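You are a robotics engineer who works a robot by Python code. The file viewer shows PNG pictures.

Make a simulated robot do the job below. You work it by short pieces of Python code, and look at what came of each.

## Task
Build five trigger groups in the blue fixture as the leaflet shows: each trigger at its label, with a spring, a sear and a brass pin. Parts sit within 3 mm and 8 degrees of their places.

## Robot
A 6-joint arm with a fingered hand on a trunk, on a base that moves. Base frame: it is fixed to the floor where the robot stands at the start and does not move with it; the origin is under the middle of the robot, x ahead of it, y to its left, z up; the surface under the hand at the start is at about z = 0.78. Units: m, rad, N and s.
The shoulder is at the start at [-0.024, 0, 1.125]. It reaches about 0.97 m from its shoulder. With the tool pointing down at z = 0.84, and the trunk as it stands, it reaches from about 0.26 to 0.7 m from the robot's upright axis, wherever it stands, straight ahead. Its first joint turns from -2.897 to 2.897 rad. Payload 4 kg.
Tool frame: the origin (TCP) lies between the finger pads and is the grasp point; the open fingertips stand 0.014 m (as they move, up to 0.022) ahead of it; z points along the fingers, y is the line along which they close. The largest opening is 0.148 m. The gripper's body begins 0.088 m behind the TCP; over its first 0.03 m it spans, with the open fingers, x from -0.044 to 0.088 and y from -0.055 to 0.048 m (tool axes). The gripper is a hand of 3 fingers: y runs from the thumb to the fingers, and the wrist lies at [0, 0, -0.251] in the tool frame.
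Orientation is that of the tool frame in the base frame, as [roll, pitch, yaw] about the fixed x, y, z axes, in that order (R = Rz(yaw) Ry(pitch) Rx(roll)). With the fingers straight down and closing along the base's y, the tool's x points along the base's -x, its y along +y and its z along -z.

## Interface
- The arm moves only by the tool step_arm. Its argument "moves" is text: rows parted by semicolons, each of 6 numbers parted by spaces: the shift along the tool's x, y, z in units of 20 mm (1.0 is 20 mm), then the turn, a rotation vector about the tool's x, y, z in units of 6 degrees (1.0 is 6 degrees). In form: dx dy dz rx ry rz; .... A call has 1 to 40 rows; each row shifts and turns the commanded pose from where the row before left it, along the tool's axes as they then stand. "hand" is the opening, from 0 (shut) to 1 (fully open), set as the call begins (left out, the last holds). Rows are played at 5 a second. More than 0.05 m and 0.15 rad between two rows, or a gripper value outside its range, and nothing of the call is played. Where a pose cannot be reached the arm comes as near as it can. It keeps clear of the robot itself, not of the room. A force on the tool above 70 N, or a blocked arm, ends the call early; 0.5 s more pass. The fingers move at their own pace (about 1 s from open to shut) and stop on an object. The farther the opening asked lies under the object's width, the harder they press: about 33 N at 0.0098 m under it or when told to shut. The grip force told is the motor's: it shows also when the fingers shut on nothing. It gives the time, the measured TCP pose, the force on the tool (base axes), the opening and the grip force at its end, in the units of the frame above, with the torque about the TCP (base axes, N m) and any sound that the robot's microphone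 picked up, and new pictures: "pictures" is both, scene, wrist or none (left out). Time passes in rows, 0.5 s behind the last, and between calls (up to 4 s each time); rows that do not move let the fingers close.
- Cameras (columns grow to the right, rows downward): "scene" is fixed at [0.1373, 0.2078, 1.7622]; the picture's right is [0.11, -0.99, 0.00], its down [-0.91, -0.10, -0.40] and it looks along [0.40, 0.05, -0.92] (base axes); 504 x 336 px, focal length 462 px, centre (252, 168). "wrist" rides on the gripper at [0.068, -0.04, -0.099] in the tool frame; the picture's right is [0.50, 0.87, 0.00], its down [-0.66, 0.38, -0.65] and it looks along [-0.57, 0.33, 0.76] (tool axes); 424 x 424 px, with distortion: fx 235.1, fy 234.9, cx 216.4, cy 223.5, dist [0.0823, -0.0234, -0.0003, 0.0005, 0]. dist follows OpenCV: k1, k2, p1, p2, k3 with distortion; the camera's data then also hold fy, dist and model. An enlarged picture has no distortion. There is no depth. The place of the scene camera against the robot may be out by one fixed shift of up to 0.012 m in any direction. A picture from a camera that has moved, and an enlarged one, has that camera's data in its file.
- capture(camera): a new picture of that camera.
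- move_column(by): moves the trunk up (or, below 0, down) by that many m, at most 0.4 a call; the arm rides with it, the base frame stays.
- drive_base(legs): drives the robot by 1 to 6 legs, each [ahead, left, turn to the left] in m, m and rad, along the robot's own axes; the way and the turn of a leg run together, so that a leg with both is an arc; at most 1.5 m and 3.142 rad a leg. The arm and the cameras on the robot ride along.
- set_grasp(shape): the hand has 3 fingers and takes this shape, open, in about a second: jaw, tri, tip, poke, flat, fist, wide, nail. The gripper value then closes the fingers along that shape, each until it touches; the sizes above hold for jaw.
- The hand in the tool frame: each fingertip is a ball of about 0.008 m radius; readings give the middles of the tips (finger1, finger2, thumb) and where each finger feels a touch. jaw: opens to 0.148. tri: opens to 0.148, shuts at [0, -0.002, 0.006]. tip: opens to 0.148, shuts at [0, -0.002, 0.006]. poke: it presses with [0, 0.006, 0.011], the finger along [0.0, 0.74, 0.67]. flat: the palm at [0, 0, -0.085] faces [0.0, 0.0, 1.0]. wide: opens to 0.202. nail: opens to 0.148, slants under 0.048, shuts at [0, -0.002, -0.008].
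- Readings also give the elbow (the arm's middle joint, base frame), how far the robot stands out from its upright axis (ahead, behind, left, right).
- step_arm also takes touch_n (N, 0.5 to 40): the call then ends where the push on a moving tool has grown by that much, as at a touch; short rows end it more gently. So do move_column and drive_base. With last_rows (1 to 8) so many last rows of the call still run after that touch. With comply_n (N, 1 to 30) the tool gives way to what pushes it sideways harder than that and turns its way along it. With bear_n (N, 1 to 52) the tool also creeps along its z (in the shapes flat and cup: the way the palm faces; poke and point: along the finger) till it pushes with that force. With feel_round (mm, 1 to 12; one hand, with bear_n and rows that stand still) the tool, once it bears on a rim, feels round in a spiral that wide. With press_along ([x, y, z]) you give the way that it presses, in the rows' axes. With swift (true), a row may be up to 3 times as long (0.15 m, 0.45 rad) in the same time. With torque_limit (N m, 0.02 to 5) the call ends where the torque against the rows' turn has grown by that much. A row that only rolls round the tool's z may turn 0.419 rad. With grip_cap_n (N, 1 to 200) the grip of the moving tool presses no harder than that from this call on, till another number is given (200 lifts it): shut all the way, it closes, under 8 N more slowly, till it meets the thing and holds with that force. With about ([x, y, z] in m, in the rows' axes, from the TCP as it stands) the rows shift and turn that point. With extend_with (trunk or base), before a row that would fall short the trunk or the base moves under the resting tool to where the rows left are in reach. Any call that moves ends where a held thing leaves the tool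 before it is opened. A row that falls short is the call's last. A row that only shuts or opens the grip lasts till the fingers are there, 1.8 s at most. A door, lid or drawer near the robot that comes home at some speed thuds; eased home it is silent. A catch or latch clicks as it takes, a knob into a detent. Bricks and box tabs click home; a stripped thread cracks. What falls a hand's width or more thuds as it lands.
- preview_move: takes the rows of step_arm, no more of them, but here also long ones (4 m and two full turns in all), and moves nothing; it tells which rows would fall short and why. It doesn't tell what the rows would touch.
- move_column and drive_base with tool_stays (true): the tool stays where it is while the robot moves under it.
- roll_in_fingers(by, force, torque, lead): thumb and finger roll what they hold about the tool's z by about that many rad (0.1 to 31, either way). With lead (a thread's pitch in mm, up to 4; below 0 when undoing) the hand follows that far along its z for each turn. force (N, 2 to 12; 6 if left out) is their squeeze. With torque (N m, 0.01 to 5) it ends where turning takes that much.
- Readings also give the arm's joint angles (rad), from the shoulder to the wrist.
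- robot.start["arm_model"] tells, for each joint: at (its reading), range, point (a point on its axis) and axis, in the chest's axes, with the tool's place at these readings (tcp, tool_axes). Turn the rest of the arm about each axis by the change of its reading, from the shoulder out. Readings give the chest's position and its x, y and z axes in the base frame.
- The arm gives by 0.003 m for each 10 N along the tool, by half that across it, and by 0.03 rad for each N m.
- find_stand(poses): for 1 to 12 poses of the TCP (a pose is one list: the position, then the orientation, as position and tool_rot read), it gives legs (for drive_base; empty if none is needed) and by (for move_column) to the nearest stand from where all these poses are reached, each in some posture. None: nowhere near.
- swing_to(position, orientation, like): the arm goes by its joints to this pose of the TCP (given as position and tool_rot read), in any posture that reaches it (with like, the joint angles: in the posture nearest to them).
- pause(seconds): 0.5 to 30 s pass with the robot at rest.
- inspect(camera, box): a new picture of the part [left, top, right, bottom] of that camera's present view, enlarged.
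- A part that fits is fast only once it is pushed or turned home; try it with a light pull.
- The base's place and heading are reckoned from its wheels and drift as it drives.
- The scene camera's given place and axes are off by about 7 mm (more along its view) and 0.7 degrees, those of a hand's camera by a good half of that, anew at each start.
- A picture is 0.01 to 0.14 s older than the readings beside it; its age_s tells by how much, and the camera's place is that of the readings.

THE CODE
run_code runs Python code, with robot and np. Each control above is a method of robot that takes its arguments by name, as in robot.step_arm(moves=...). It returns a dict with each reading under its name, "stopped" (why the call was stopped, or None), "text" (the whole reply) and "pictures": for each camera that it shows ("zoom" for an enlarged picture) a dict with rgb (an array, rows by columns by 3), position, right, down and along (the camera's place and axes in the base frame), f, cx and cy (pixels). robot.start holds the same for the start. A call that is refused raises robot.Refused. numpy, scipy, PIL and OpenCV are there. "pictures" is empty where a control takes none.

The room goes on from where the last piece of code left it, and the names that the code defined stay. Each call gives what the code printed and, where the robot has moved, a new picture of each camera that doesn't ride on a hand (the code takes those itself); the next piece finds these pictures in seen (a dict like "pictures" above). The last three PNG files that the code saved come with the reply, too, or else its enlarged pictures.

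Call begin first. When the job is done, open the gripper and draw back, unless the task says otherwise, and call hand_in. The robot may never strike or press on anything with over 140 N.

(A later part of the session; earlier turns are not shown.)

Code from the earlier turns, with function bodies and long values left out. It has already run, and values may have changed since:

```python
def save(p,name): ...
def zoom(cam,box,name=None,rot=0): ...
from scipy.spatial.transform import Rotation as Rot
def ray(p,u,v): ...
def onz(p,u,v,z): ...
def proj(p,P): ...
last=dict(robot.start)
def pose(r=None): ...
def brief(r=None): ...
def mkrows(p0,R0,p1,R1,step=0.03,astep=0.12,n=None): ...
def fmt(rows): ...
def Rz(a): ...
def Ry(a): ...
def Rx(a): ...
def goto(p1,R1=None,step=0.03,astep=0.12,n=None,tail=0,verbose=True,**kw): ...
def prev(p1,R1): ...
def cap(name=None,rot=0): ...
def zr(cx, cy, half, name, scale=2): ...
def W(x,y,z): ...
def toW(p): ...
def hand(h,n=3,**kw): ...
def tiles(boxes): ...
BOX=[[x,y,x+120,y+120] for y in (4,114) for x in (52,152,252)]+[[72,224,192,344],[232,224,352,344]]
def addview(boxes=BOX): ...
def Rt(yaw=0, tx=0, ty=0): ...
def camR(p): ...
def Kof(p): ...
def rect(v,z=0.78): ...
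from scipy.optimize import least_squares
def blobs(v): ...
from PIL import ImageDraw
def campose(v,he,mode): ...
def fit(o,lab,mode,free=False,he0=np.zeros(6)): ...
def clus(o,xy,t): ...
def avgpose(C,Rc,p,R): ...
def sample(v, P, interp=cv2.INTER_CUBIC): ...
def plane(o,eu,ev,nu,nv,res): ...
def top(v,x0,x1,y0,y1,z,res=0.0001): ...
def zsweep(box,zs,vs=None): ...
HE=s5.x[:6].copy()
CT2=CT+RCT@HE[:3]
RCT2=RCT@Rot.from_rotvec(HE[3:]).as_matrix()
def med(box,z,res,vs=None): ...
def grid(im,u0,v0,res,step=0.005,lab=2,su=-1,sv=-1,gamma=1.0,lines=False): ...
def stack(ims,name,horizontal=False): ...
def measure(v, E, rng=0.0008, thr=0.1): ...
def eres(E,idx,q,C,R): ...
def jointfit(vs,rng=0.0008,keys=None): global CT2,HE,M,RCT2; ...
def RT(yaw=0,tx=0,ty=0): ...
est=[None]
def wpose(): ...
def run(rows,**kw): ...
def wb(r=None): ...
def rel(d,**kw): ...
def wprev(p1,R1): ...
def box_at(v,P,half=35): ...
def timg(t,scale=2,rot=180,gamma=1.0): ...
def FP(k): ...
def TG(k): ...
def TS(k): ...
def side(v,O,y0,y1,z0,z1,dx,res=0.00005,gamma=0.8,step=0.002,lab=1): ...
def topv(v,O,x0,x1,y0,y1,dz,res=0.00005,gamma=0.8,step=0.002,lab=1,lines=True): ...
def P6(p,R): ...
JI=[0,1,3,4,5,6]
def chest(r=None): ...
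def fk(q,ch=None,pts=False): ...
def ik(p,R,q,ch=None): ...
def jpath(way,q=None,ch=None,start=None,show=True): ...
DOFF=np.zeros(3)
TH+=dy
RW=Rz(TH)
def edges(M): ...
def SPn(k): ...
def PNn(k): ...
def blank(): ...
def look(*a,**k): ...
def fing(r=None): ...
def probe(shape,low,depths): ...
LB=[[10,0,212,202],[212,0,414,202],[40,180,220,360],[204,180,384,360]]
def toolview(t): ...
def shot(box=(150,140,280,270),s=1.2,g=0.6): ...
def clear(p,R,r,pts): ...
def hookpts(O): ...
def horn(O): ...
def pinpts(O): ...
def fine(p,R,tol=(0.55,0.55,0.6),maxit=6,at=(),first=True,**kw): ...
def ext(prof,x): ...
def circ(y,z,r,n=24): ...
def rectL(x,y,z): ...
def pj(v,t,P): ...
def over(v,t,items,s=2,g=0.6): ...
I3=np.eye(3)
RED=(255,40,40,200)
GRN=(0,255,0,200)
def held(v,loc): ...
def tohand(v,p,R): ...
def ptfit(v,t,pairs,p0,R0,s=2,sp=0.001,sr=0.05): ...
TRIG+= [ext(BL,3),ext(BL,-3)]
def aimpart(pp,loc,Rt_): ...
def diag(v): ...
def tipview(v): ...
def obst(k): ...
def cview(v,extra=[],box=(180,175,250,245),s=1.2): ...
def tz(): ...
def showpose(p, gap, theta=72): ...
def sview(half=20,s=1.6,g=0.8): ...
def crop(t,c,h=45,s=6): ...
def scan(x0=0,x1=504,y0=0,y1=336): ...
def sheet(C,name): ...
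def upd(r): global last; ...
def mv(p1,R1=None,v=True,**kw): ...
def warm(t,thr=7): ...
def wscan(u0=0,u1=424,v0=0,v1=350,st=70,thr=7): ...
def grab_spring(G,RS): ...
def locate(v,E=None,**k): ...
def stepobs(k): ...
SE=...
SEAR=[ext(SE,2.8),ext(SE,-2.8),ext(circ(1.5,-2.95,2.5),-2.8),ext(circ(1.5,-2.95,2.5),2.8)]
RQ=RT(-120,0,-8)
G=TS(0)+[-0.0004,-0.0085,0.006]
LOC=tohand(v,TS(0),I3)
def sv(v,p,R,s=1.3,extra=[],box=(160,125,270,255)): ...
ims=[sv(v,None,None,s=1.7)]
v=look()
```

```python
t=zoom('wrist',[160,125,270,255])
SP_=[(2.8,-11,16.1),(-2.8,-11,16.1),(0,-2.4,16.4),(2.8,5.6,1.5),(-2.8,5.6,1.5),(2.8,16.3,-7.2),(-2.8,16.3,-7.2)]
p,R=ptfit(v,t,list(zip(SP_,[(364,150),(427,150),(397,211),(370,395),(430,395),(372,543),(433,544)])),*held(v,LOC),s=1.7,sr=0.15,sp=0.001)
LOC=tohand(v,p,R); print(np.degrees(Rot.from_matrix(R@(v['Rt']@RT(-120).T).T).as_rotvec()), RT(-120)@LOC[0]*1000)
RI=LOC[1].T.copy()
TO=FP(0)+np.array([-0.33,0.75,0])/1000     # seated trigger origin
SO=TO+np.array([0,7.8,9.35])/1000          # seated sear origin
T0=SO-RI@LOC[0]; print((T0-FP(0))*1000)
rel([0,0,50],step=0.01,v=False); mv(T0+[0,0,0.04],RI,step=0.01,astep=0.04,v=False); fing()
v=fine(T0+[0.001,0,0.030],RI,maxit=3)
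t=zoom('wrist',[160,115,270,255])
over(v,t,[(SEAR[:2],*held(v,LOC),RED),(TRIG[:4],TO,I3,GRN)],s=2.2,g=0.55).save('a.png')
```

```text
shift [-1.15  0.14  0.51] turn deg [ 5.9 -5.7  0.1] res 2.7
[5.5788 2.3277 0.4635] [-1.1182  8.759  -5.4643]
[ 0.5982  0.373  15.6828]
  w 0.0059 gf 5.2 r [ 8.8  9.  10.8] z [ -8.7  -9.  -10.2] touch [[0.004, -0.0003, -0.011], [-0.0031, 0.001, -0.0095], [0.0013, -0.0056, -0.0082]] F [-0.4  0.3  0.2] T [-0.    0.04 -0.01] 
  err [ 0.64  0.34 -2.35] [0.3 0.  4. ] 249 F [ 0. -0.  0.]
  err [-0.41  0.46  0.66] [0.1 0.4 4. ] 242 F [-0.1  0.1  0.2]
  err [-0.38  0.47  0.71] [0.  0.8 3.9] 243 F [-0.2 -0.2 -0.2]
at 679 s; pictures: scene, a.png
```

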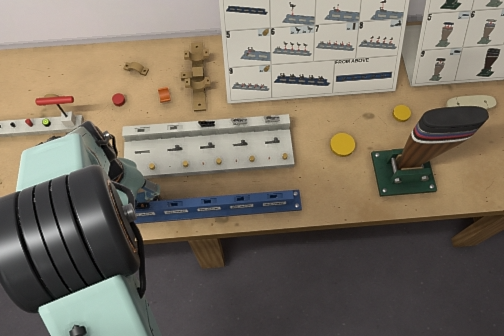

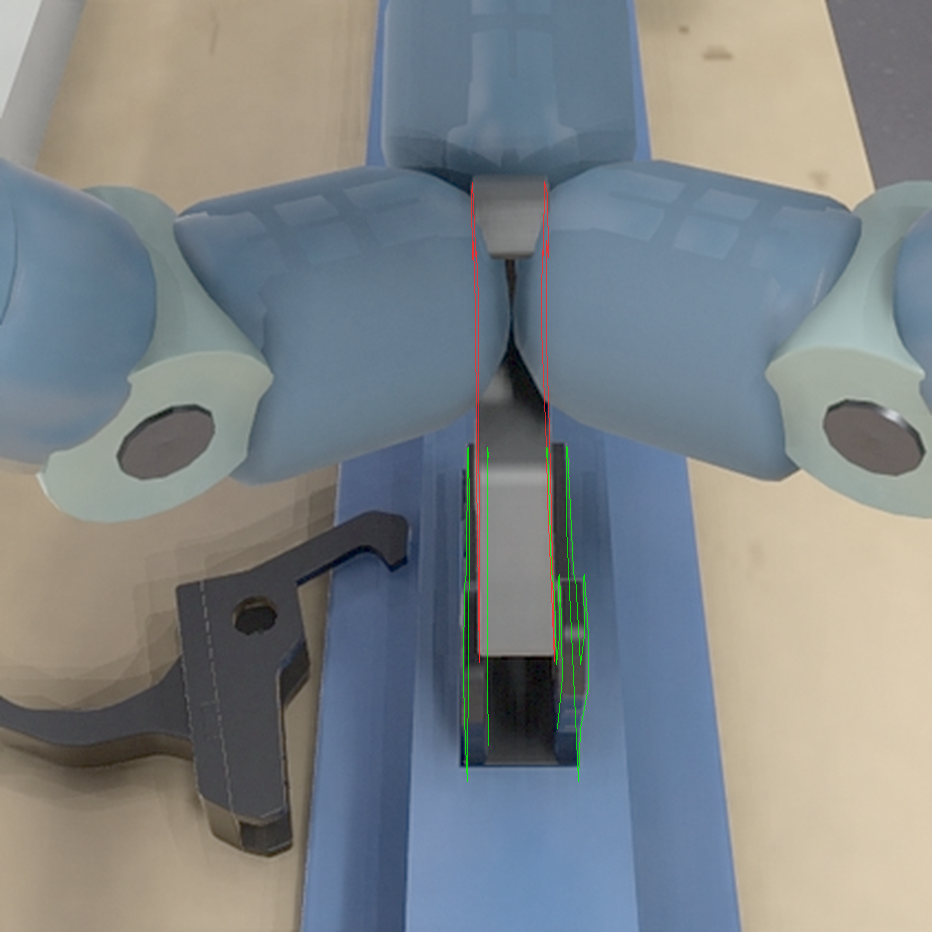

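```python
r=mv(T0+[0.0008,0,0.019],RI,step=0.002,touch_n=2,v=False); assert not r['stopped']
v=fine(T0+[0,0,0.0125],RI,tol=(0.4,0.6,0.8),touch_n=2); fing()
t=zoom('wrist',[175,135,255,215])
over(v,t,[(SEAR[:2],*held(v,LOC),(255,0,0,90)),(TRIG[:4],TO,I3,(0,255,0,90))],s=2.2,g=0.5).save('a.png')
```

```text
err [-0.19 -0.56  0.88] [-0.3  0.1  3.7] 228 F [-0.5 -0.2 -0.2]
  err [-0.1   0.38 -0.24] [ 0.5 -0.8  4.2] 223 F [ 0.1  0.2 -0.2]
  w 0.0057 gf 5.8 r [ 8.8  9.  10.8] z [ -8.7  -9.  -10.2] touch [[0.004, -0.0005, -0.0096], [-0.0036, 0.0011, -0.0093], [0.0005, -0.0043, -0.0085]] F [ 0.1  0.2 -0.2] T [ 0.01 -0.02  0.  ]
at 683 s; pictures: scene, a.png
```

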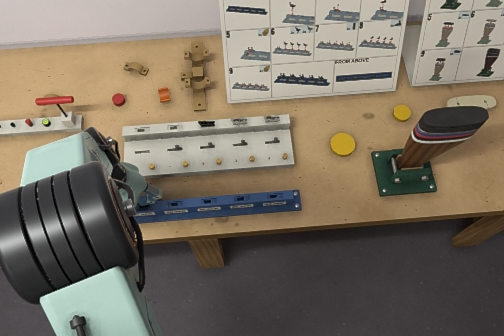

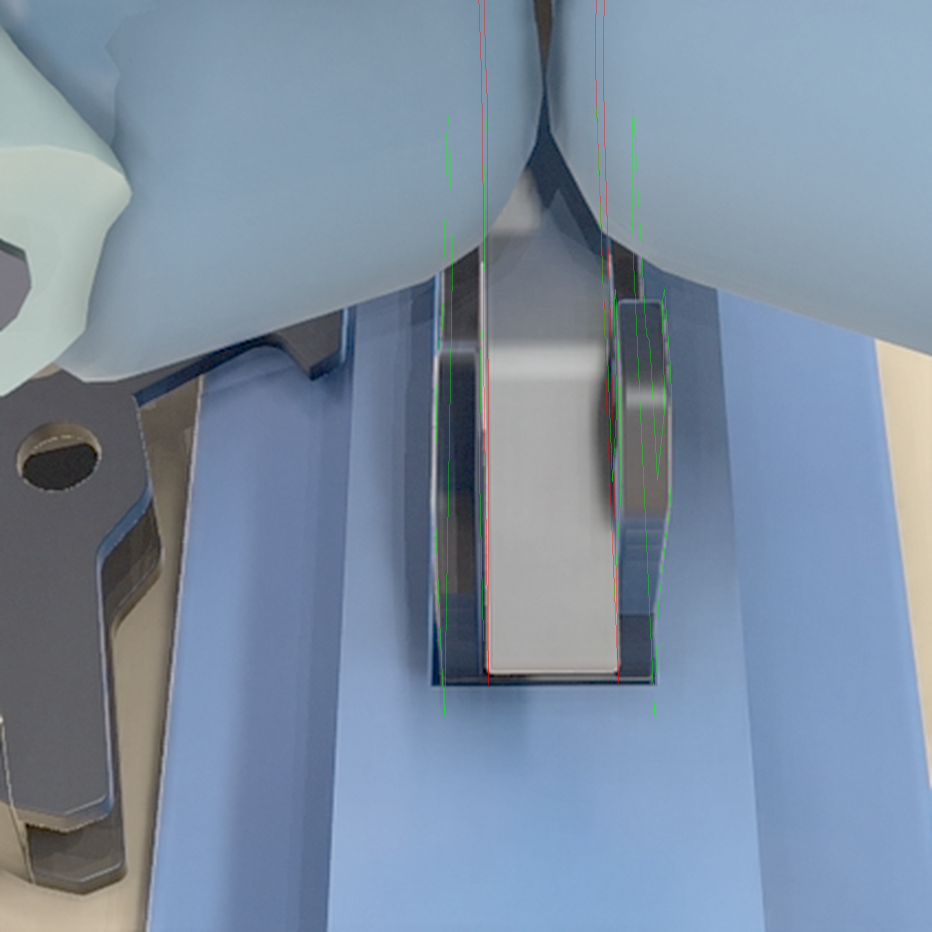

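```python
def state(tag=''):
    global v
    v=look(verbose=False); print(tag,'off',np.round((v['pt']-T0)*1000,2),'F',np.round(toW(last['mean force']),1),'gf',last['gripper_force'],tz()); return (v['pt']-T0)*1000
for i in range(6):
    e=(v['pt']-T0)*1000
    r=rel([-0.5*e[0],-0.5*e[1],-2.5],step=0.001,touch_n=2,v=False); e=state()
    if r['stopped'] or e[2]<0.5: break
t=zoom('wrist',[165,120,265,240])
over(v,t,[(SEAR[:2],*held(v,LOC),(255,0,0,150))],s=2,g=0.5).save('a.png')
```

```text
off [-0.23 -0.71 10.17] F [-0.  -0.1 -0.2] gf 5.6 [[3.6, -0.6, -8.4], [-3.0, 1.0, -8.5], [0.3, -5.1, -7.9]]
t 685.6 pW [516.8 394.7 847.9] F [ 0.   0.  -0.3] T [-0.   -0.02  0.02] w 0.0056 gf 5.9 stop stopped in row 3: the force on the tool changed by as much as was asked; the commanded pose now lies on the row's line, as far along as the tool got {'touch': [[0.0043, -0.0007, -0.009], [-0.0026, 0.0011, -0.0085], [0.0012, -0.0045, -0.0084]]}
 off [0.39 0.83 8.66] F [ 0.   0.  -0.2] gf 5.6 [[4.1, 0.5, -8.9], [-3.1, 0.6, -8.5], [1.0, -3.6, -9.2]]
at 686 s; pictures: scene, a.png
```

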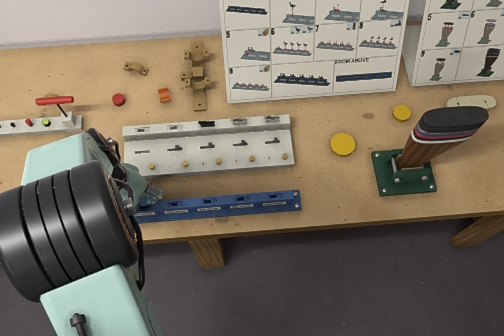

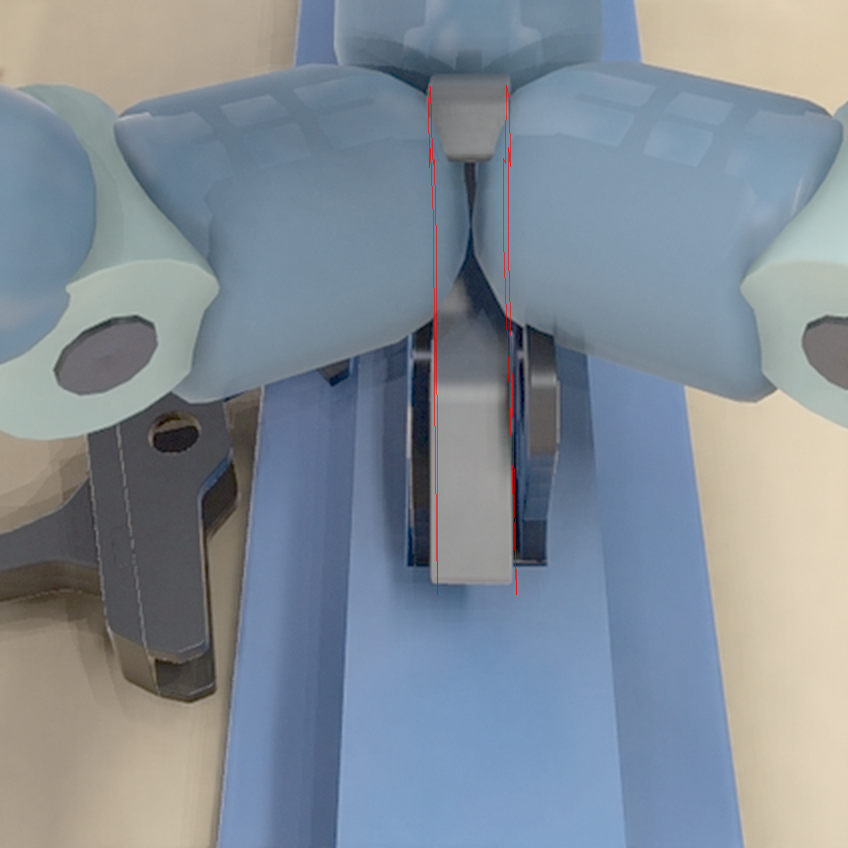

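```python
T0=T0+[-0.0004,0,0]
v=fine(T0+[0,0,0.0093],RI,tol=(0.45,0.6,0.8),maxit=4); 
for i in range(6):
    e=(v['pt']-T0)*1000
    r=rel([-0.5*e[0],-0.5*e[1],-2],step=0.001,touch_n=2,v=False); e=state()
    if r['stopped'] or e[2]<0.5: break
t=zoom('wrist',[165,120,265,240])
over(v,t,[(SEAR[:2],*held(v,LOC),(255,0,0,150))],s=2,g=0.5).save('a.png')
```

```text
err [-0.17  0.8  -0.85] [ 0.6 -0.5 -4.4] 199 F [ 0.6 -0.1 -0.2]
  err [-0.2  -0.64  0.8 ] [-0.2  0.5 -5.1] 208 F [ 0.6  0.  -0.4]
  err [-0.2  -0.61  0.81] [-0.2  0.5 -5.1] 211 F [0.2 0.3 0. ]
  err [-0.11  0.28 -0.39] [ 0.6 -0.8 -4.3] 200 F [ 0.   0.3 -0. ]
t 691.0 pW [516.3 393.4 848.5] F [-0.04  0.31  1.5 ] T [-0.01  0.03 -0.02] w 0.0057 gf 6.6 stop stopped in row 3: the force on the tool changed by as much as was asked; the commanded pose now lies on the row's line, as far along as the tool got {'touch': [[0.0034, -0.0003, -0.0092], [-0.004, 0.0, -0.0087], [0.0006, -0.0038, -0.007]]}
 off [-0.14 -0.41  8.69] F [ 0.1 -0.1  1. ] gf 5.9 [[4.6, -0.1, -8.9], [-2.8, 1.1, -8.9], [1.0, -4.3, -7.3]]
at 692 s; pictures: scene, a.png
```

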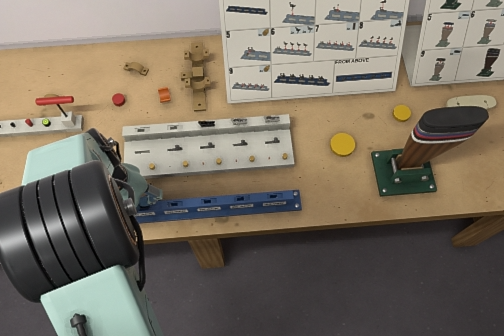

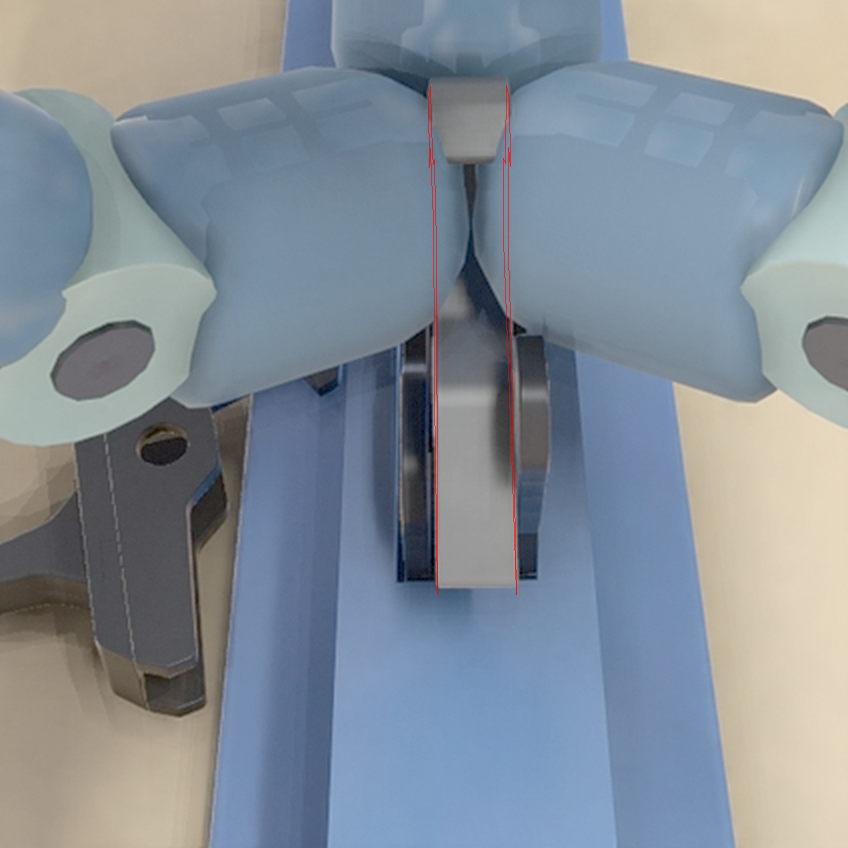

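```python
rel([0,0,-0.7],v=False); state()
rel([1.0,0,0],v=False); state()
t=zoom('wrist',[165,120,265,240])
over(v,t,[(SEAR[:2],*held(v,LOC),(255,0,0,150))],s=2,g=0.5).save('a.png')
```

```text
off [-0.2  -0.36  8.52] F [ 0.3 -0.4  2. ] gf 8.2 [[4.7, -0.7, -6.7], [-2.6, 1.6, -8.1], [0.5, -4.1, -6.1]]
 off [ 0.7  -1.52  8.38] F [ 0.3  0.2 -0.3] gf 5.8 [[4.6, 0.2, -8.3], [-3.1, 1.1, -8.8], [1.2, -5.2, -7.6]]
at 694 s; pictures: scene, a.png
```

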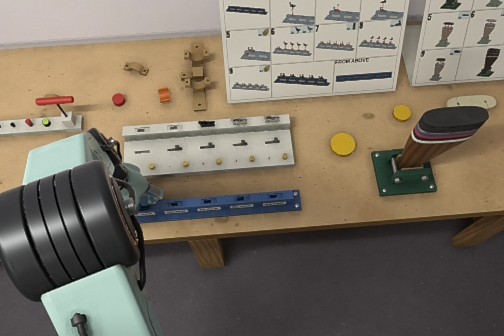

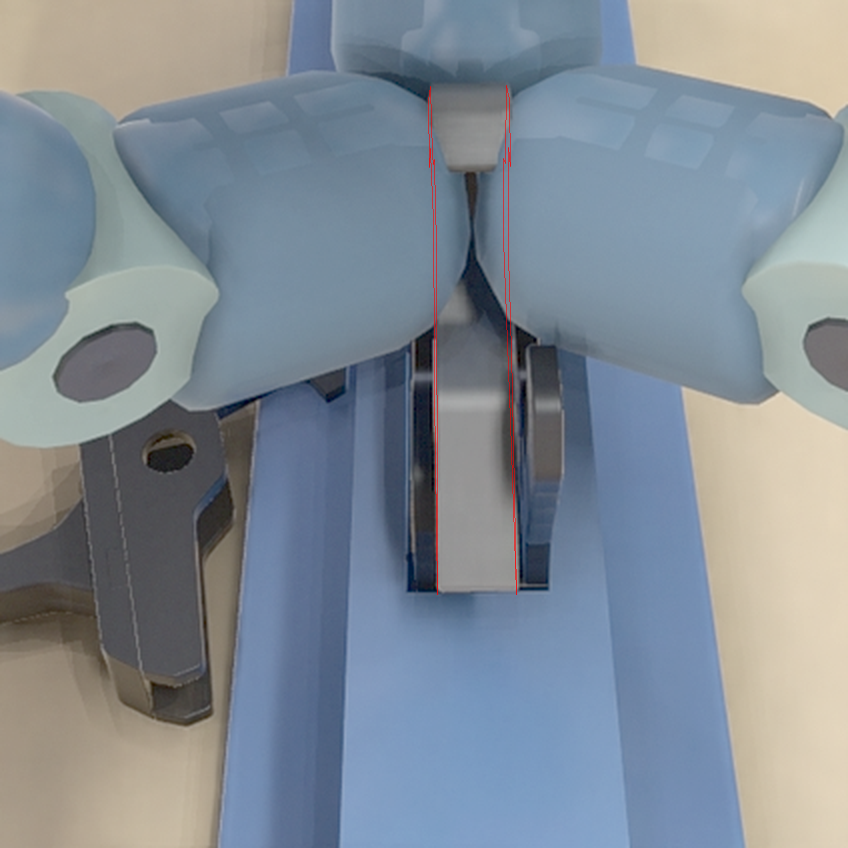

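```python
T0=T0+[0.0003,0,0]
for i in range(6):
    e=(v['pt']-T0)*1000
    r=rel([-0.3*e[0],-0.7*e[1],-1.6],step=0.001,touch_n=2.5,v=False); e=state()
    if r['stopped'] or e[2]<0.3: break
t=zoom('wrist',[165,120,265,240])
over(v,t,[(SEAR[:2],*held(v,LOC),(255,0,0,150))],s=2,g=0.5).save('a.png')
```

```text
off [ 0.52 -0.21  6.75] F [0.1 0.2 0.3] gf 6.0 [[4.6, -0.2, -8.6], [-2.8, 0.6, -9.4], [0.9, -5.5, -8.0]]
 off [-0.51 -0.11  4.79] F [ 0.  -0.  -0.4] gf 5.5 [[5.0, -0.3, -8.7], [-3.4, 2.2, -8.7], [0.4, -5.2, -7.8]]
 off [0.65 1.34 3.69] F [-0.2  0.1  0.5] gf 5.4 [[3.8, -0.4, -8.7], [-2.4, 0.9, -10.5], [0.8, -5.2, -8.3]]
t 698.6 pW [515.9 393.9 842.6] F [ 1.35 -0.37  1.3 ] T [0.   0.02 0.03] w 0.0053 gf 6.8 stop stopped in row 2: the force on the tool changed by as much as was asked; the commanded pose now lies on the row's line, as far along as the tool got {'touch': [[0.0036, 0.0005, -0.0078], [-0.0033, 0.0014, -0.0065], [0.0016, -0.0049, -0.0079]]}
 off [-0.4   0.22  2.86] F [0.2 0.2 2.1] gf 7.2 [[4.7, 0.4, -8.2], [-2.4, 1.3, -5.1], [0.5, -5.2, -8.7]]
at 699 s; pictures: scene, a.png
```

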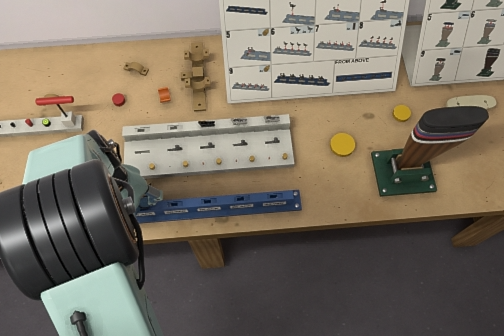

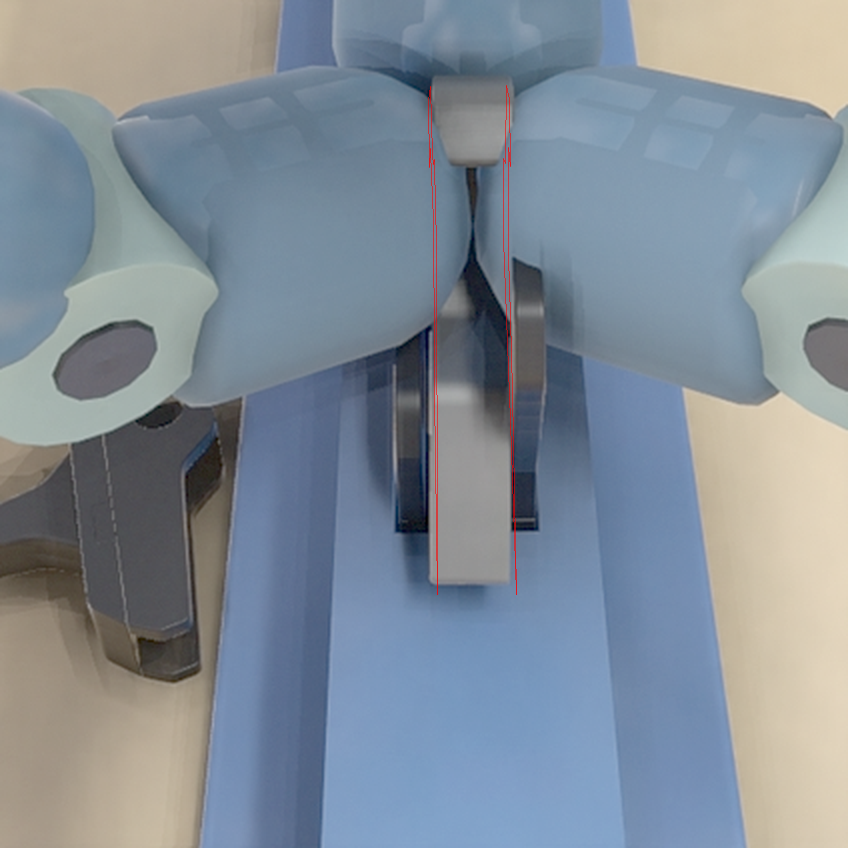

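```python
rel([0.9,0,0],v=False); state()
r=rel([0,0,-1.5],step=0.001,touch_n=2.5,v=False); e=state()
t=zoom('wrist',[165,120,265,240])
over(v,t,[(SEAR[:2],*held(v,LOC),(255,0,0,150))],s=2,g=0.5).save('a.png')
```

```text
off [0.49 1.07 2.65] F [-0.5 -0.3  2.5] gf 8.0 [[3.7, 0.7, -7.8], [-3.2, 1.2, -5.0], [0.5, -4.9, -6.4]]
t 701.5 pW [517.3 394.5 841.8] F [-0.27 -0.35  0.  ] T [-0.   -0.01 -0.03] w 0.0067 gf 8.3 stop stopped in row 2: the force on the tool changed by as much as was asked; the commanded pose now lies on the row's line, as far along as the tool got {'touch': [[0.0033, -0.0001, -0.008], [-0.0029, 0.001, -0.0066], [0.0014, -0.0049, -0.0082]]}
 off [0.3  1.14 3.04] F [-0.  -0.1  1.7] gf 5.3 [[3.7, 0.3, -8.3], [-1.9, 1.1, -5.7], [0.9, -4.0, -8.1]]
at 702 s; pictures: scene, a.png
```

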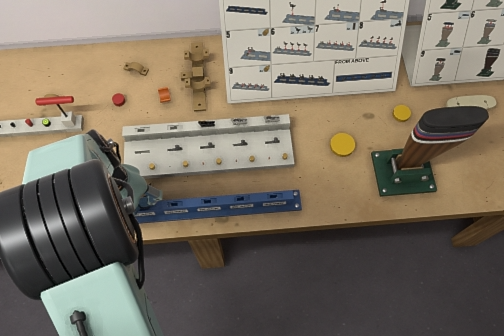

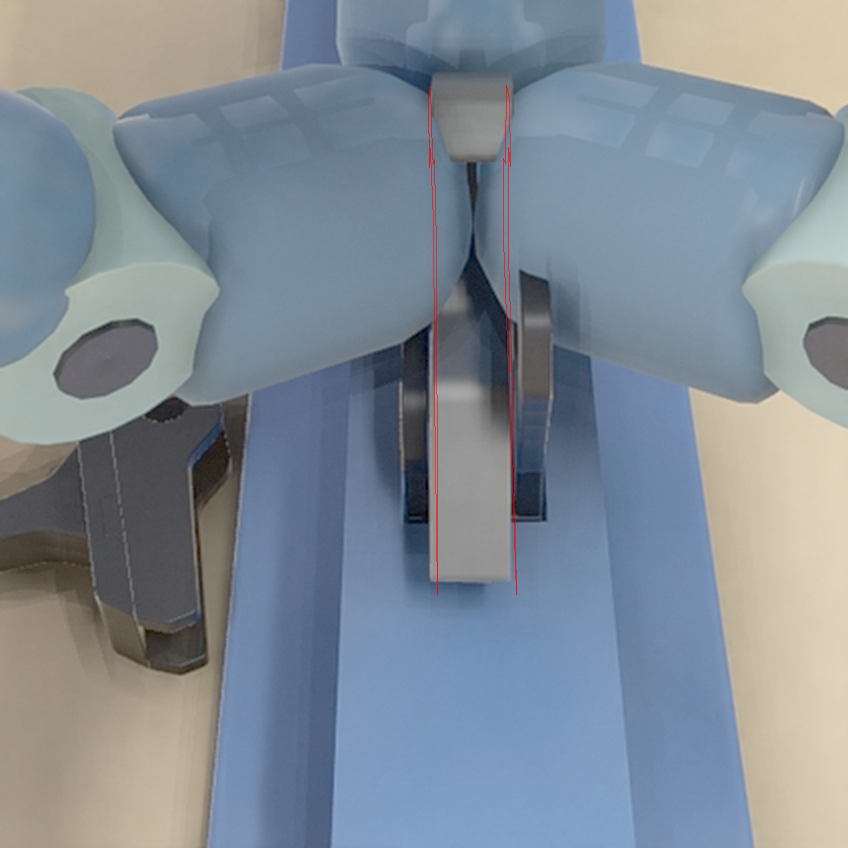

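```python
hand(0.09,n=5); fing()
rel([0,0,35],step=0.004,v=False); hand(0.5)
def frontlook(k,dx=-0.0052,ty=-12):
    mv(FP(k)+[0.01,0,0.055],RT(-60),v=False); mv(FP(k)+[0.02,0.005,0.045],RT(-30,0,ty),v=False); v=look(at=[FP(k)+[0,0.004,0.013]],half=40,verbose=False)
    return v,side(v,FP(k),-0.02,0.03,-0.003,0.036,dx,gamma=0.5,res=0.00005)
def toplook(k):
    p1=FP(k)+[0,0.024,0]-RT(-150)@CT2; p1[2]=0.875
    mv(p1,RT(-150),v=False); v=look(at=[FP(k)+[0,0.003,0.01]],verbose=False,half=40)
    return v,topv(v,FP(k),-0.009,0.009,-0.022,0.028,0.008,res=0.00005,gamma=0.45)
v,b=toplook(0); v,a=frontlook(0,-0.0031)
dr=ImageDraw.Draw(a); dr.line([((30-y-8.55)/0.05,(36-z-9.35)/0.05) for y,z in SE],fill=(0,255,0))
stack([a,b],'a.png')
```

```text
w 0.0134 gf 0.1 r [13.7 15.6 13.1] z [-7.8 -9.  -7.9] touch None F [-0.  -0.1  0.4] T [-0.01  0.01 -0.03]
at 715 s; pictures: scene, a.png
```

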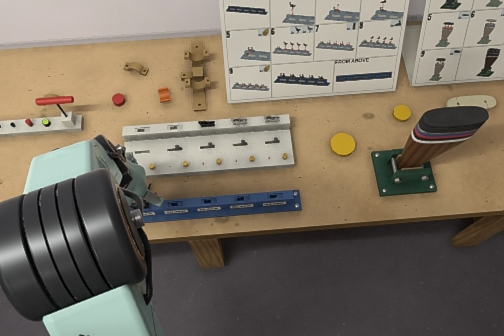

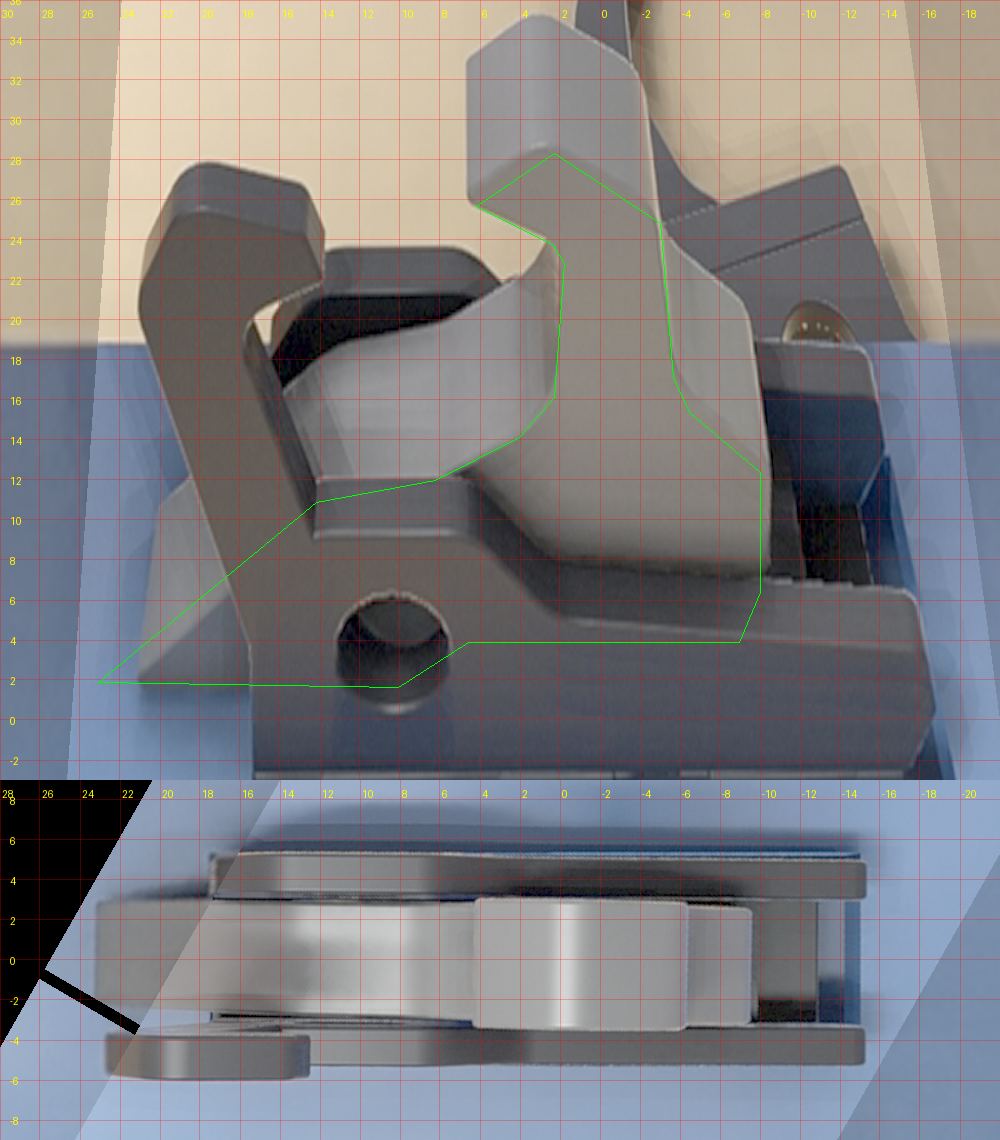

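```python
SE[0]=SE[-1]=(14.5,-7.5); SEAR=[ext(SE,2.8),ext(SE,-2.8),ext(circ(1.5,-2.95,2.5),-2.8),ext(circ(1.5,-2.95,2.5),2.8)]
BASE=toW([0.0017,0.2581,0]); print(BASE)
def ok_here(ps):
    r=robot.find_stand(poses=[P6(*x) for x in ps]); return r.get('legs'),r.get('by')
for X in (0.44,0.48,0.52,0.55):
    row=[]
    for Y in (0.0,0.07,0.14,0.22,0.29,0.36):
        pi=np.array([BASE[0]+X,BASE[1]+Y,0.8305]); R=RT(-90,0,-90)
        l,b=ok_here([(pi+[0.01,0,0],R),(pi+[-0.04,0,0.0],R),(pi+[-0.04,0,0.05],R)])
        l2,b2=ok_here([(pi+[0.125,-0.025,-0.025],RT(-90)),(pi+[0.125,-0.025,0.03],RT(-90))])
        row.append(('I' if (not l and not b) else 'i%.2f'%b if not l else '-')+('P' if (not l2 and not b2) else 'p%.2f'%b2 if not l2 else '-'))
    print(X,row)
```

```text
[0.0525 0.2527 0.    ]
0.44 ['--', '--', '--', 'I-', 'I-', 'I-']
0.48 ['--', '--', 'I-', 'I-', 'I-', 'I-']
0.52 ['i-0.10-', 'I-', 'I-', 'I-', 'I-', 'I-']
0.55 ['I-', 'I-', 'I-', 'I-', 'I-', 'I-']
at 715 s; pictures: scene
```

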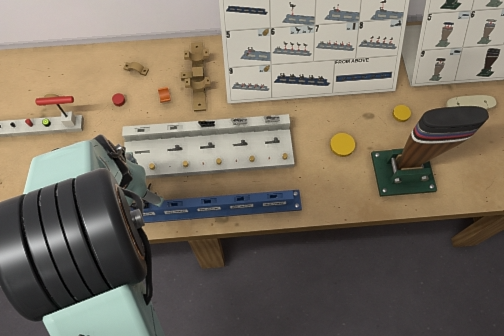

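```python
for z in (0.8055,0.83,0.86):
    print(z,robot.find_stand(poses=[P6([0.617,0.30,z],RT(-90))])['text'])
print(robot.find_stand(poses=[P6([0.617,0.30,0.8055],RT(-90)),P6([0.617,0.30,0.86],RT(-90))]))
print(wprev([0.617,0.37,0.81],RT(-90)))
```

```text
0.8055 legs: [[0.075, 0.0, 0.0]]
by: 0.0
0.83 legs: [[0.075, 0.0, 0.0]]
by: 0.0
0.86 legs: [[0.075, 0.0, 0.0]]
by: 0.0
{'stopped': None, 'text': 'legs: [[0.075, 0.0, 0.0]]\nby: 0.0', 'legs': [[0.075, 0.0, 0.0]], 'by': 0.0, 'pictures': {}}
every row is in reach
fingertips at the last pose, as now bent (base frame): [[0.547, 0.526, 0.804], [0.562, 0.451, 0.804], [0.489, 0.476, 0.804]]
at 715 s; pictures: scene
```

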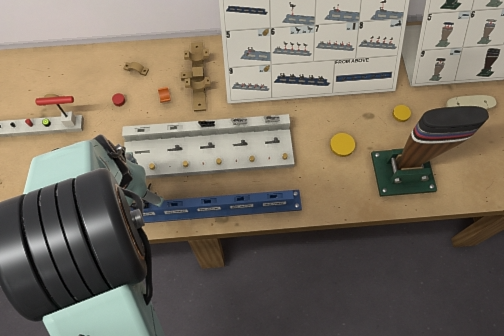

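```python
def ppath(way):
    p0,R0=wpose(); rows=[]
    for p1,R1 in way:
        rows+=mkrows(p0,R0,np.array(p1,float),R1,n=1); p0,R0=np.array(p1,float),R1
    return robot.preview_move(moves=fmt(rows))['text'].split('\n')[0][:150]
def pinway(pi,yaw):
    return [(pi+[0.125,-0.025,0.05],RT(yaw)),(pi+[0.125,-0.025,-0.025],RT(yaw)),(pi+[0.125,-0.025,0.06],RT(yaw)),(pi+[-0.04,0,0.09],RT(yaw,0,-90)),(pi+[-0.04,0,0],RT(yaw,0,-90)),(pi+[0.012,0,0],RT(yaw,0,-90))]
for X,Y in [(0.44,0.15),(0.44,0.22),(0.48,0.15),(0.48,0.22),(0.48,0.29),(0.52,0.08),(0.52,0.15),(0.52,0.22),(0.48,-0.15),(0.52,-0.15)]:
    for yaw in (-90,-30,-150,30):
        pi=np.array([BASE[0]+X,BASE[1]+Y,0.8305]); w=pinway(pi,yaw); q,o_=jpath(w,show=False)
        if o_[:,0].min()>0: print(X,Y,yaw,np.round(q[JI],2),np.round([o_[:,0].min(),o_[1:,1].min(),o_[:,2].max()],2),ppath(w))
```

```text
0.44 0.22 -30 [-0.71  1.24  2.08 -2.43  1.84  2.21] [0.1  0.27 0.  ] every row is in reach
0.44 0.22 30 [-0.71  1.24  2.08 -2.43  1.84  1.16] [0.1  0.27 0.  ] every row is in reach
0.48 0.15 -30 [-0.47  1.23  2.1  -2.67  1.87  2.18] [0.02 0.18 0.  ] every row is in reach
0.48 0.15 30 [-0.47  1.23  2.1  -2.67  1.87  1.13] [0.02 0.18 0.  ] every row is in reach
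0.48 0.22 -30 [-0.64  1.23  2.   -2.51  1.77  2.14] [0.15 0.28 0.  ] every row is in reach
0.48 0.22 30 [-0.64  1.23  2.   -2.51  1.77  1.09] [0.15 0.28 0.  ] every row is in reach
0.48 0.29 -30 [-0.78  1.24  1.86 -2.38  1.67  2.06] [0.26 0.37 0.  ] every row is in reach
0.48 0.29 30 [-0.78  1.24  1.86 -2.38  1.67  1.02] [0.26 0.37 0.  ] every row is in reach
0.52 0.15 -30 [-0.43  1.21  2.01 -2.73  1.78  2.12] [0.11 0.18 0.  ] every row is in reach
0.52 0.15 30 [-0.43  1.21  2.01 -2.73  1.78  1.08] [0.11 0.18 0.  ] every row is in reach
0.52 0.22 -30 [-0.59  1.22  1.91 -2.58  1.69  2.09] [0.21 0.27 0.  ] every row is in reach
0.52 0.22 30 [-0.59  1.22  1.91 -2.58  1.69  1.04] [0.21 0.27 0.  ] every row is in reach
0.48 -0.15 -150 [ 0.45  1.23  2.1   2.66  1.87 -2.18] [0.03 0.23 0.  ] every row is in reach
0.52 -0.15 -150 [ 0.4   1.21  2.01  2.72  1.77 -2.13] [0.11 0.22 0.  ] every row is in reach
at 715 s; pictures: scene
```

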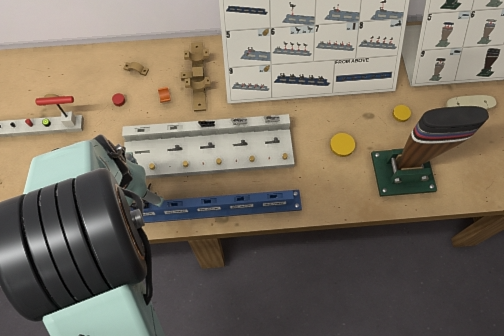

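```python
def wpose():
    if est[0] is not None: return est[0]
    p,R=pose(); return RW.T@p+DOFF,RW.T@R
def chest(r=None):
    r=r or last; return RW.T@np.array(r['chest position'])+DOFF,RW.T@np.array(r['chest axes']).T
def P6(p,R): return [float(x) for x in np.r_[RW@(np.array(p)-DOFF),Rot.from_matrix(RW@R).as_euler('xyz')]]
def wb(r=None):
    r=r or last; p,R=pose(r)
    print('t',r.get('clock'),'pW',np.round((toW(p)+DOFF)*1000,1),'F',np.round(toW(r.get('mean force',r['force'])),1),'gf',r['gripper_force'],(r['stopped'] or '')[:60])
def _locate(v,E,rngs=(0.002,0.0008,0.0004),sp=0.0006,sr=0.0012):
    C0,R0=v['Cw'].copy(),v['Rw'].copy(); x=np.zeros(6)
    for rng in rngs:
        idx,q=measure(v,E,rng)
        for sc in (rng*2000,0.4):
            def f(x):
                e=eres(E,idx,q,C0+x[:3],Rot.from_rotvec(x[3:]).as_matrix()@R0)/sc
                return np.r_[np.sign(e)*np.sqrt(np.log1p(e*e))*0.5,x[:3]/sp,x[3:]/sr]
            x=least_squares(f,x,x_scale=1e-3).x
        v['Cw'],v['Rw']=C0+x[:3],Rot.from_rotvec(x[3:]).as_matrix()@R0
    e=np.abs(eres(E,idx,q,v['Cw'],v['Rw'])); v['q']=(len(e),round(float(np.mean(e<0.5)),2))
    v['Rt']=v['Rw']@RCT2.T; v['pt']=v['Cw']-v['Rt']@CT2
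    return x
def look(at=(),half=35,boxes=None,loc=True,verbose=True,keep=False,**lk):
    old=wpose(); known=est[0] is not None
    r=upd(robot.pause(seconds=0.5)); p,R=pose()
    T=tiles(LB if boxes is None else boxes); t=T[0]
    v=dict(p=p,R=R,tiles=T); v['C'],v['Rc']=avgpose(np.array(t['position']),camR(t),p,R)
    C,Rc=campose(v,HE,'cam'); v['Cw'],v['Rw']=RW.T@C+DOFF,RW.T@Rc; v['prior']=(C,Rc)
    for P in at: T.append(zoom('wrist',box_at(v,P,half)))
    v['Rt']=v['Rw']@RCT2.T; v['pt']=v['Cw']-v['Rt']@CT2
    if loc:
        x=locate(v,**lk)
        if verbose: print('look: TCP',np.round(v['pt']*1000,2),'corr',np.round(x*1000,1),'edges',v['q'])
        e=Rot.from_matrix(v['Rt']@old[1].T).as_rotvec()
        if known: e=np.where(np.abs(e)>0.007,e*0.8,e*0.1)
        est[0]=(v['pt'].copy(),Rot.from_rotvec(e).as_matrix()@old[1])
    return v
def reloc(big=True):
    global RW,TH,DOFF
    est[0]=None
    v=look(boxes=BOX,rngs=(0.007,0.004,0.002,0.0008,0.0004) if big else (0.002,0.0008,0.0004),sp=0.01,sr=np.array([0.002,0.002,0.02]))
    C,Rc=v['prior']; dyaw=Rot.from_matrix(v['Rw']@(RW.T@Rc).T).as_rotvec()[2]
    TH-=dyaw; RW=Rz(TH); DOFF=v['Cw']-RW.T@C; print('TH',TH,'DOFF',DOFF*1000,'base',basew()); return v
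def basew():
    b=last['robot x, y, heading']; return np.r_[(RW.T@np.array([b[0],b[1],0])+DOFF)[:2],b[2]-TH]
def drive_to(x,y,h=0.0):
    b=basew(); d=Rz(-b[2])[:2,:2]@(np.array([x,y])-b[:2])
    r=upd(robot.drive_base(legs=[[float(d[0]),float(d[1]),float(h-b[2])]])); est[0]=None; print(r['stopped'],basew())
mv([0.57,0.33,0.93],RT(-30),v=False); hand(1.0,n=5)
drive_to(0.005,0.18,-0.013)
mv([0.58,0.30,0.91],RT(-30),v=False)
v=reloc(); v=reloc(False); blank()
```

```text
None [ 0.0034  0.1823 -0.0132]
look: TCP [579.73 302.07 909.13] corr [ 0.2  1.   0.3  1.1 -0.7 -0.3] edges (604, 1.0)
TH 0.198481959952631 DOFF [0.137  1.1409 0.3066] base [ 0.0034  0.1832 -0.0135]
look: TCP [579.73 302.08 909.18] corr [0.1 0.  0.1 0.1 0.3 0.1] edges (606, 1.0)
TH 0.19842078422405288 DOFF [0.2209 1.1297 0.3656] base [ 0.0035  0.1832 -0.0134]
at 721 s; pictures: scene, z.png
```

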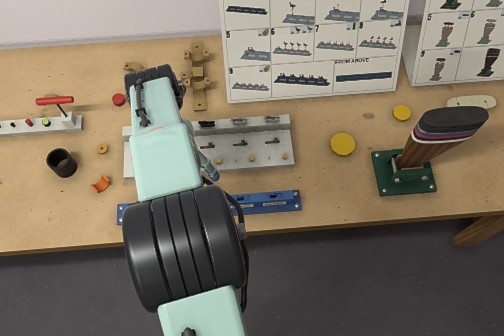

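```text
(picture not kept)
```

```python
HOLE=FP(0)+np.array([0,10.25,6.35])/1000
RN=RT(90); RH=RT(90,0,-90)
G=PNn(0)+[0,0,0.0022]
way=[(G+[0,0,0.07],RT(30)),(G+[0,0,0.05],RN),(G,RN),(G+[0,0,0.09],RN),(HOLE+[-0.06,0,0.09],RH),(HOLE+[-0.05,0,0],RH),(HOLE+[-0.01,0,0],RH)]
jpath(way); print(ppath(way))
hand(0.15,n=5); print(clear(G,RN,19,horn(TS(1))+[SPn(2)]+stepobs(0)))
mv(*way[0],v=False); mv(*way[1],v=False)
v=fine(G+[0,0,0.016],RN,at=[PNn(0)+[0,0,0.007]])
a=topv(v,PNn(0),-0.009,0.009,-0.009,0.009,0.013,res=0.00004); b=topv(v,PNn(0),-0.009,0.009,-0.009,0.009,0.0,res=0.00004)
stack([a,b],'a.png',True)
```

```text
[-0.31  0.96  1.02 -0.05  1.03 -1.78] margin 0.98 min|q5| 0.94 err 0.0001
[-0.31  0.99  1.02 -0.05  1.   -2.83] margin 0.18 min|q5| 1.00 err 0.0000
[-0.3   1.08  0.99 -0.05  0.94 -2.83] margin 0.18 min|q5| 0.94 err 0.0000
[-0.31  0.93  1.02 -0.05  1.06 -2.83] margin 0.18 min|q5| 0.97 err 0.0000
[-0.73  0.99  2.26 -2.41  1.79  0.07] margin 0.22 min|q5| 0.28 err 0.0001
[-0.69  1.24  2.06 -2.44  1.82  0.1 ] margin 0.18 min|q5| 1.80 err 0.0000
[-0.63  1.23  1.98 -2.52  1.75  0.03] margin 0.25 min|q5| 1.75 err 0.0000
every row is in reach
[47.2 72.7 25.3]
  err [-0.79 -1.59  2.14] [ 3.8  2.7 -2. ] 121 F [0.2 0.1 0.3]
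  err [ 0.14 -0.08 -0.17] [ 3.7  2.7 -1.8] 124 F [-0.1  0.2  0.2]
at 732 s; pictures: scene, a.png
```

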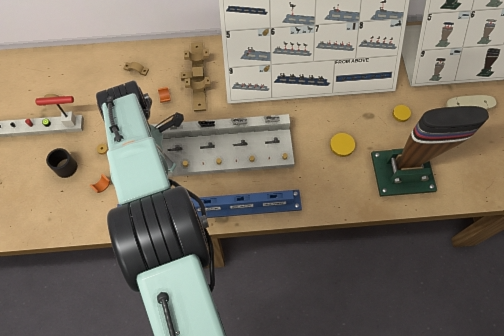

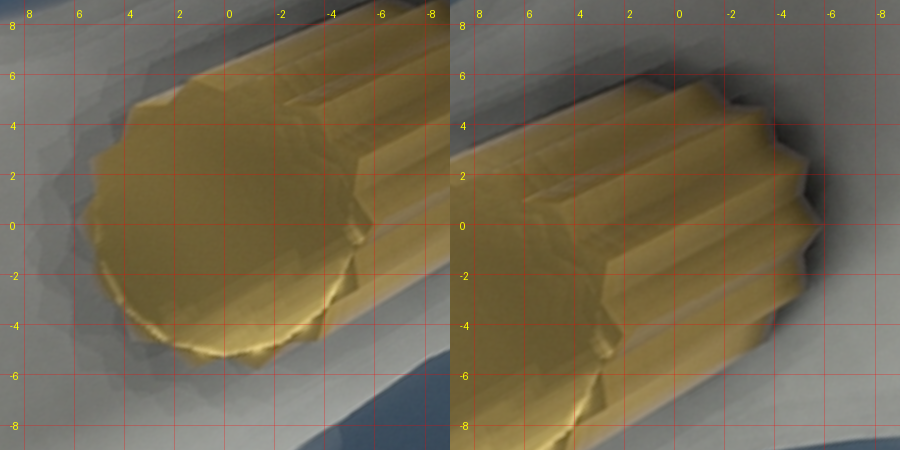

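```python
def cyl(r,z0,z1,n=24):
    a=np.linspace(0,2*np.pi,n+1); return [np.c_[r*np.cos(a),r*np.sin(a),np.full(n+1,z)]/1000 for z in (z0,z1)]
PIN=cyl(5.6,0,13)+cyl(2.4,-7,-14)+[np.array([(0,0,13),(0,0,-16)])/1000]
r=mv(G,RN,step=0.002,touch_n=2.5,v=False); v=fine(G,RN,first=False,tol=(0.55,0.55,0.6),touch_n=2.5); fing()
hand(0.0,n=8,grip_cap_n=12); fing(); v=look(); LOC=tohand(v,PNn(0),I3); print((v['pt']-PNn(0))*1000)
rel([0,0,6],step=0.002,v=False); fing()
rel([0,0,18],step=0.003,v=False); fing(); v=look()
t=zoom('wrist',[175,150,255,250])
stack([over(v,t,[],s=1.7,g=0.7),over(v,t,[(PIN,*held(v,LOC),RED)],s=1.7,g=0.7)],'a.png',True)
```

```text
err [1.14 0.46 0.21] [ 3.9  2.6 -1.9] 120 F [-0.4 -0.2  0.2]
  err [-0.49  0.51  0.08] [ 3.8  2.8 -1.9] 118 F [ 0.  -0.5  0.5]
  w 0.0218 gf 0.1 r [19.1 18.4 19.1] z [-8.7 -7.8 -8.4] touch None F [ 0.  -0.5  0.5] T [ 0.02 -0.   -0.01] 
  w 0.0089 gf 12.0 r [12.1 11.  11. ] z [-8.5 -8.6 -9.1] touch [[0.0066, 0.0026, -0.0088], [-0.004, 0.0021, -0.0078], [0.0018, -0.0054, -0.0072]] F [ 0.2 -0.1  0.2] T [ 0.02 -0.   -0.02] 
look: TCP [616.25 374.85 800.38] corr [ 0.2 -0.1  0.6  1.  -0.   0.7] edges (102, 0.96)
[-0.4396  0.5002  2.1975]
  w 0.0086 gf 11.9 r [12.1 11.  11. ] z [-8.5 -8.6 -9.1] touch [[0.0052, 0.0033, -0.0089], [-0.0038, 0.0026, -0.0082], [0.0008, -0.0067, -0.0082]] F [ 2.5 -0.5 -0.8] T [-0.01  0.02  0.  ] 
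  w 0.0085 gf 12.1 r [12.1 11.  11. ] z [-8.5 -8.6 -9.1] touch [[0.0056, 0.003, -0.0085], [-0.004, 0.0029, -0.0077], [0.0013, -0.0059, -0.0072]] F [-0.2 -0.1 -0.5] T [-0.01  0.02 -0.03] 
look: TCP [615.72 375.7  823.23] corr [-0.2 -1.4 -0.3  0.9  0.6  0.5] edges (131, 0.98)
at 741 s; pictures: scene, a.png
```

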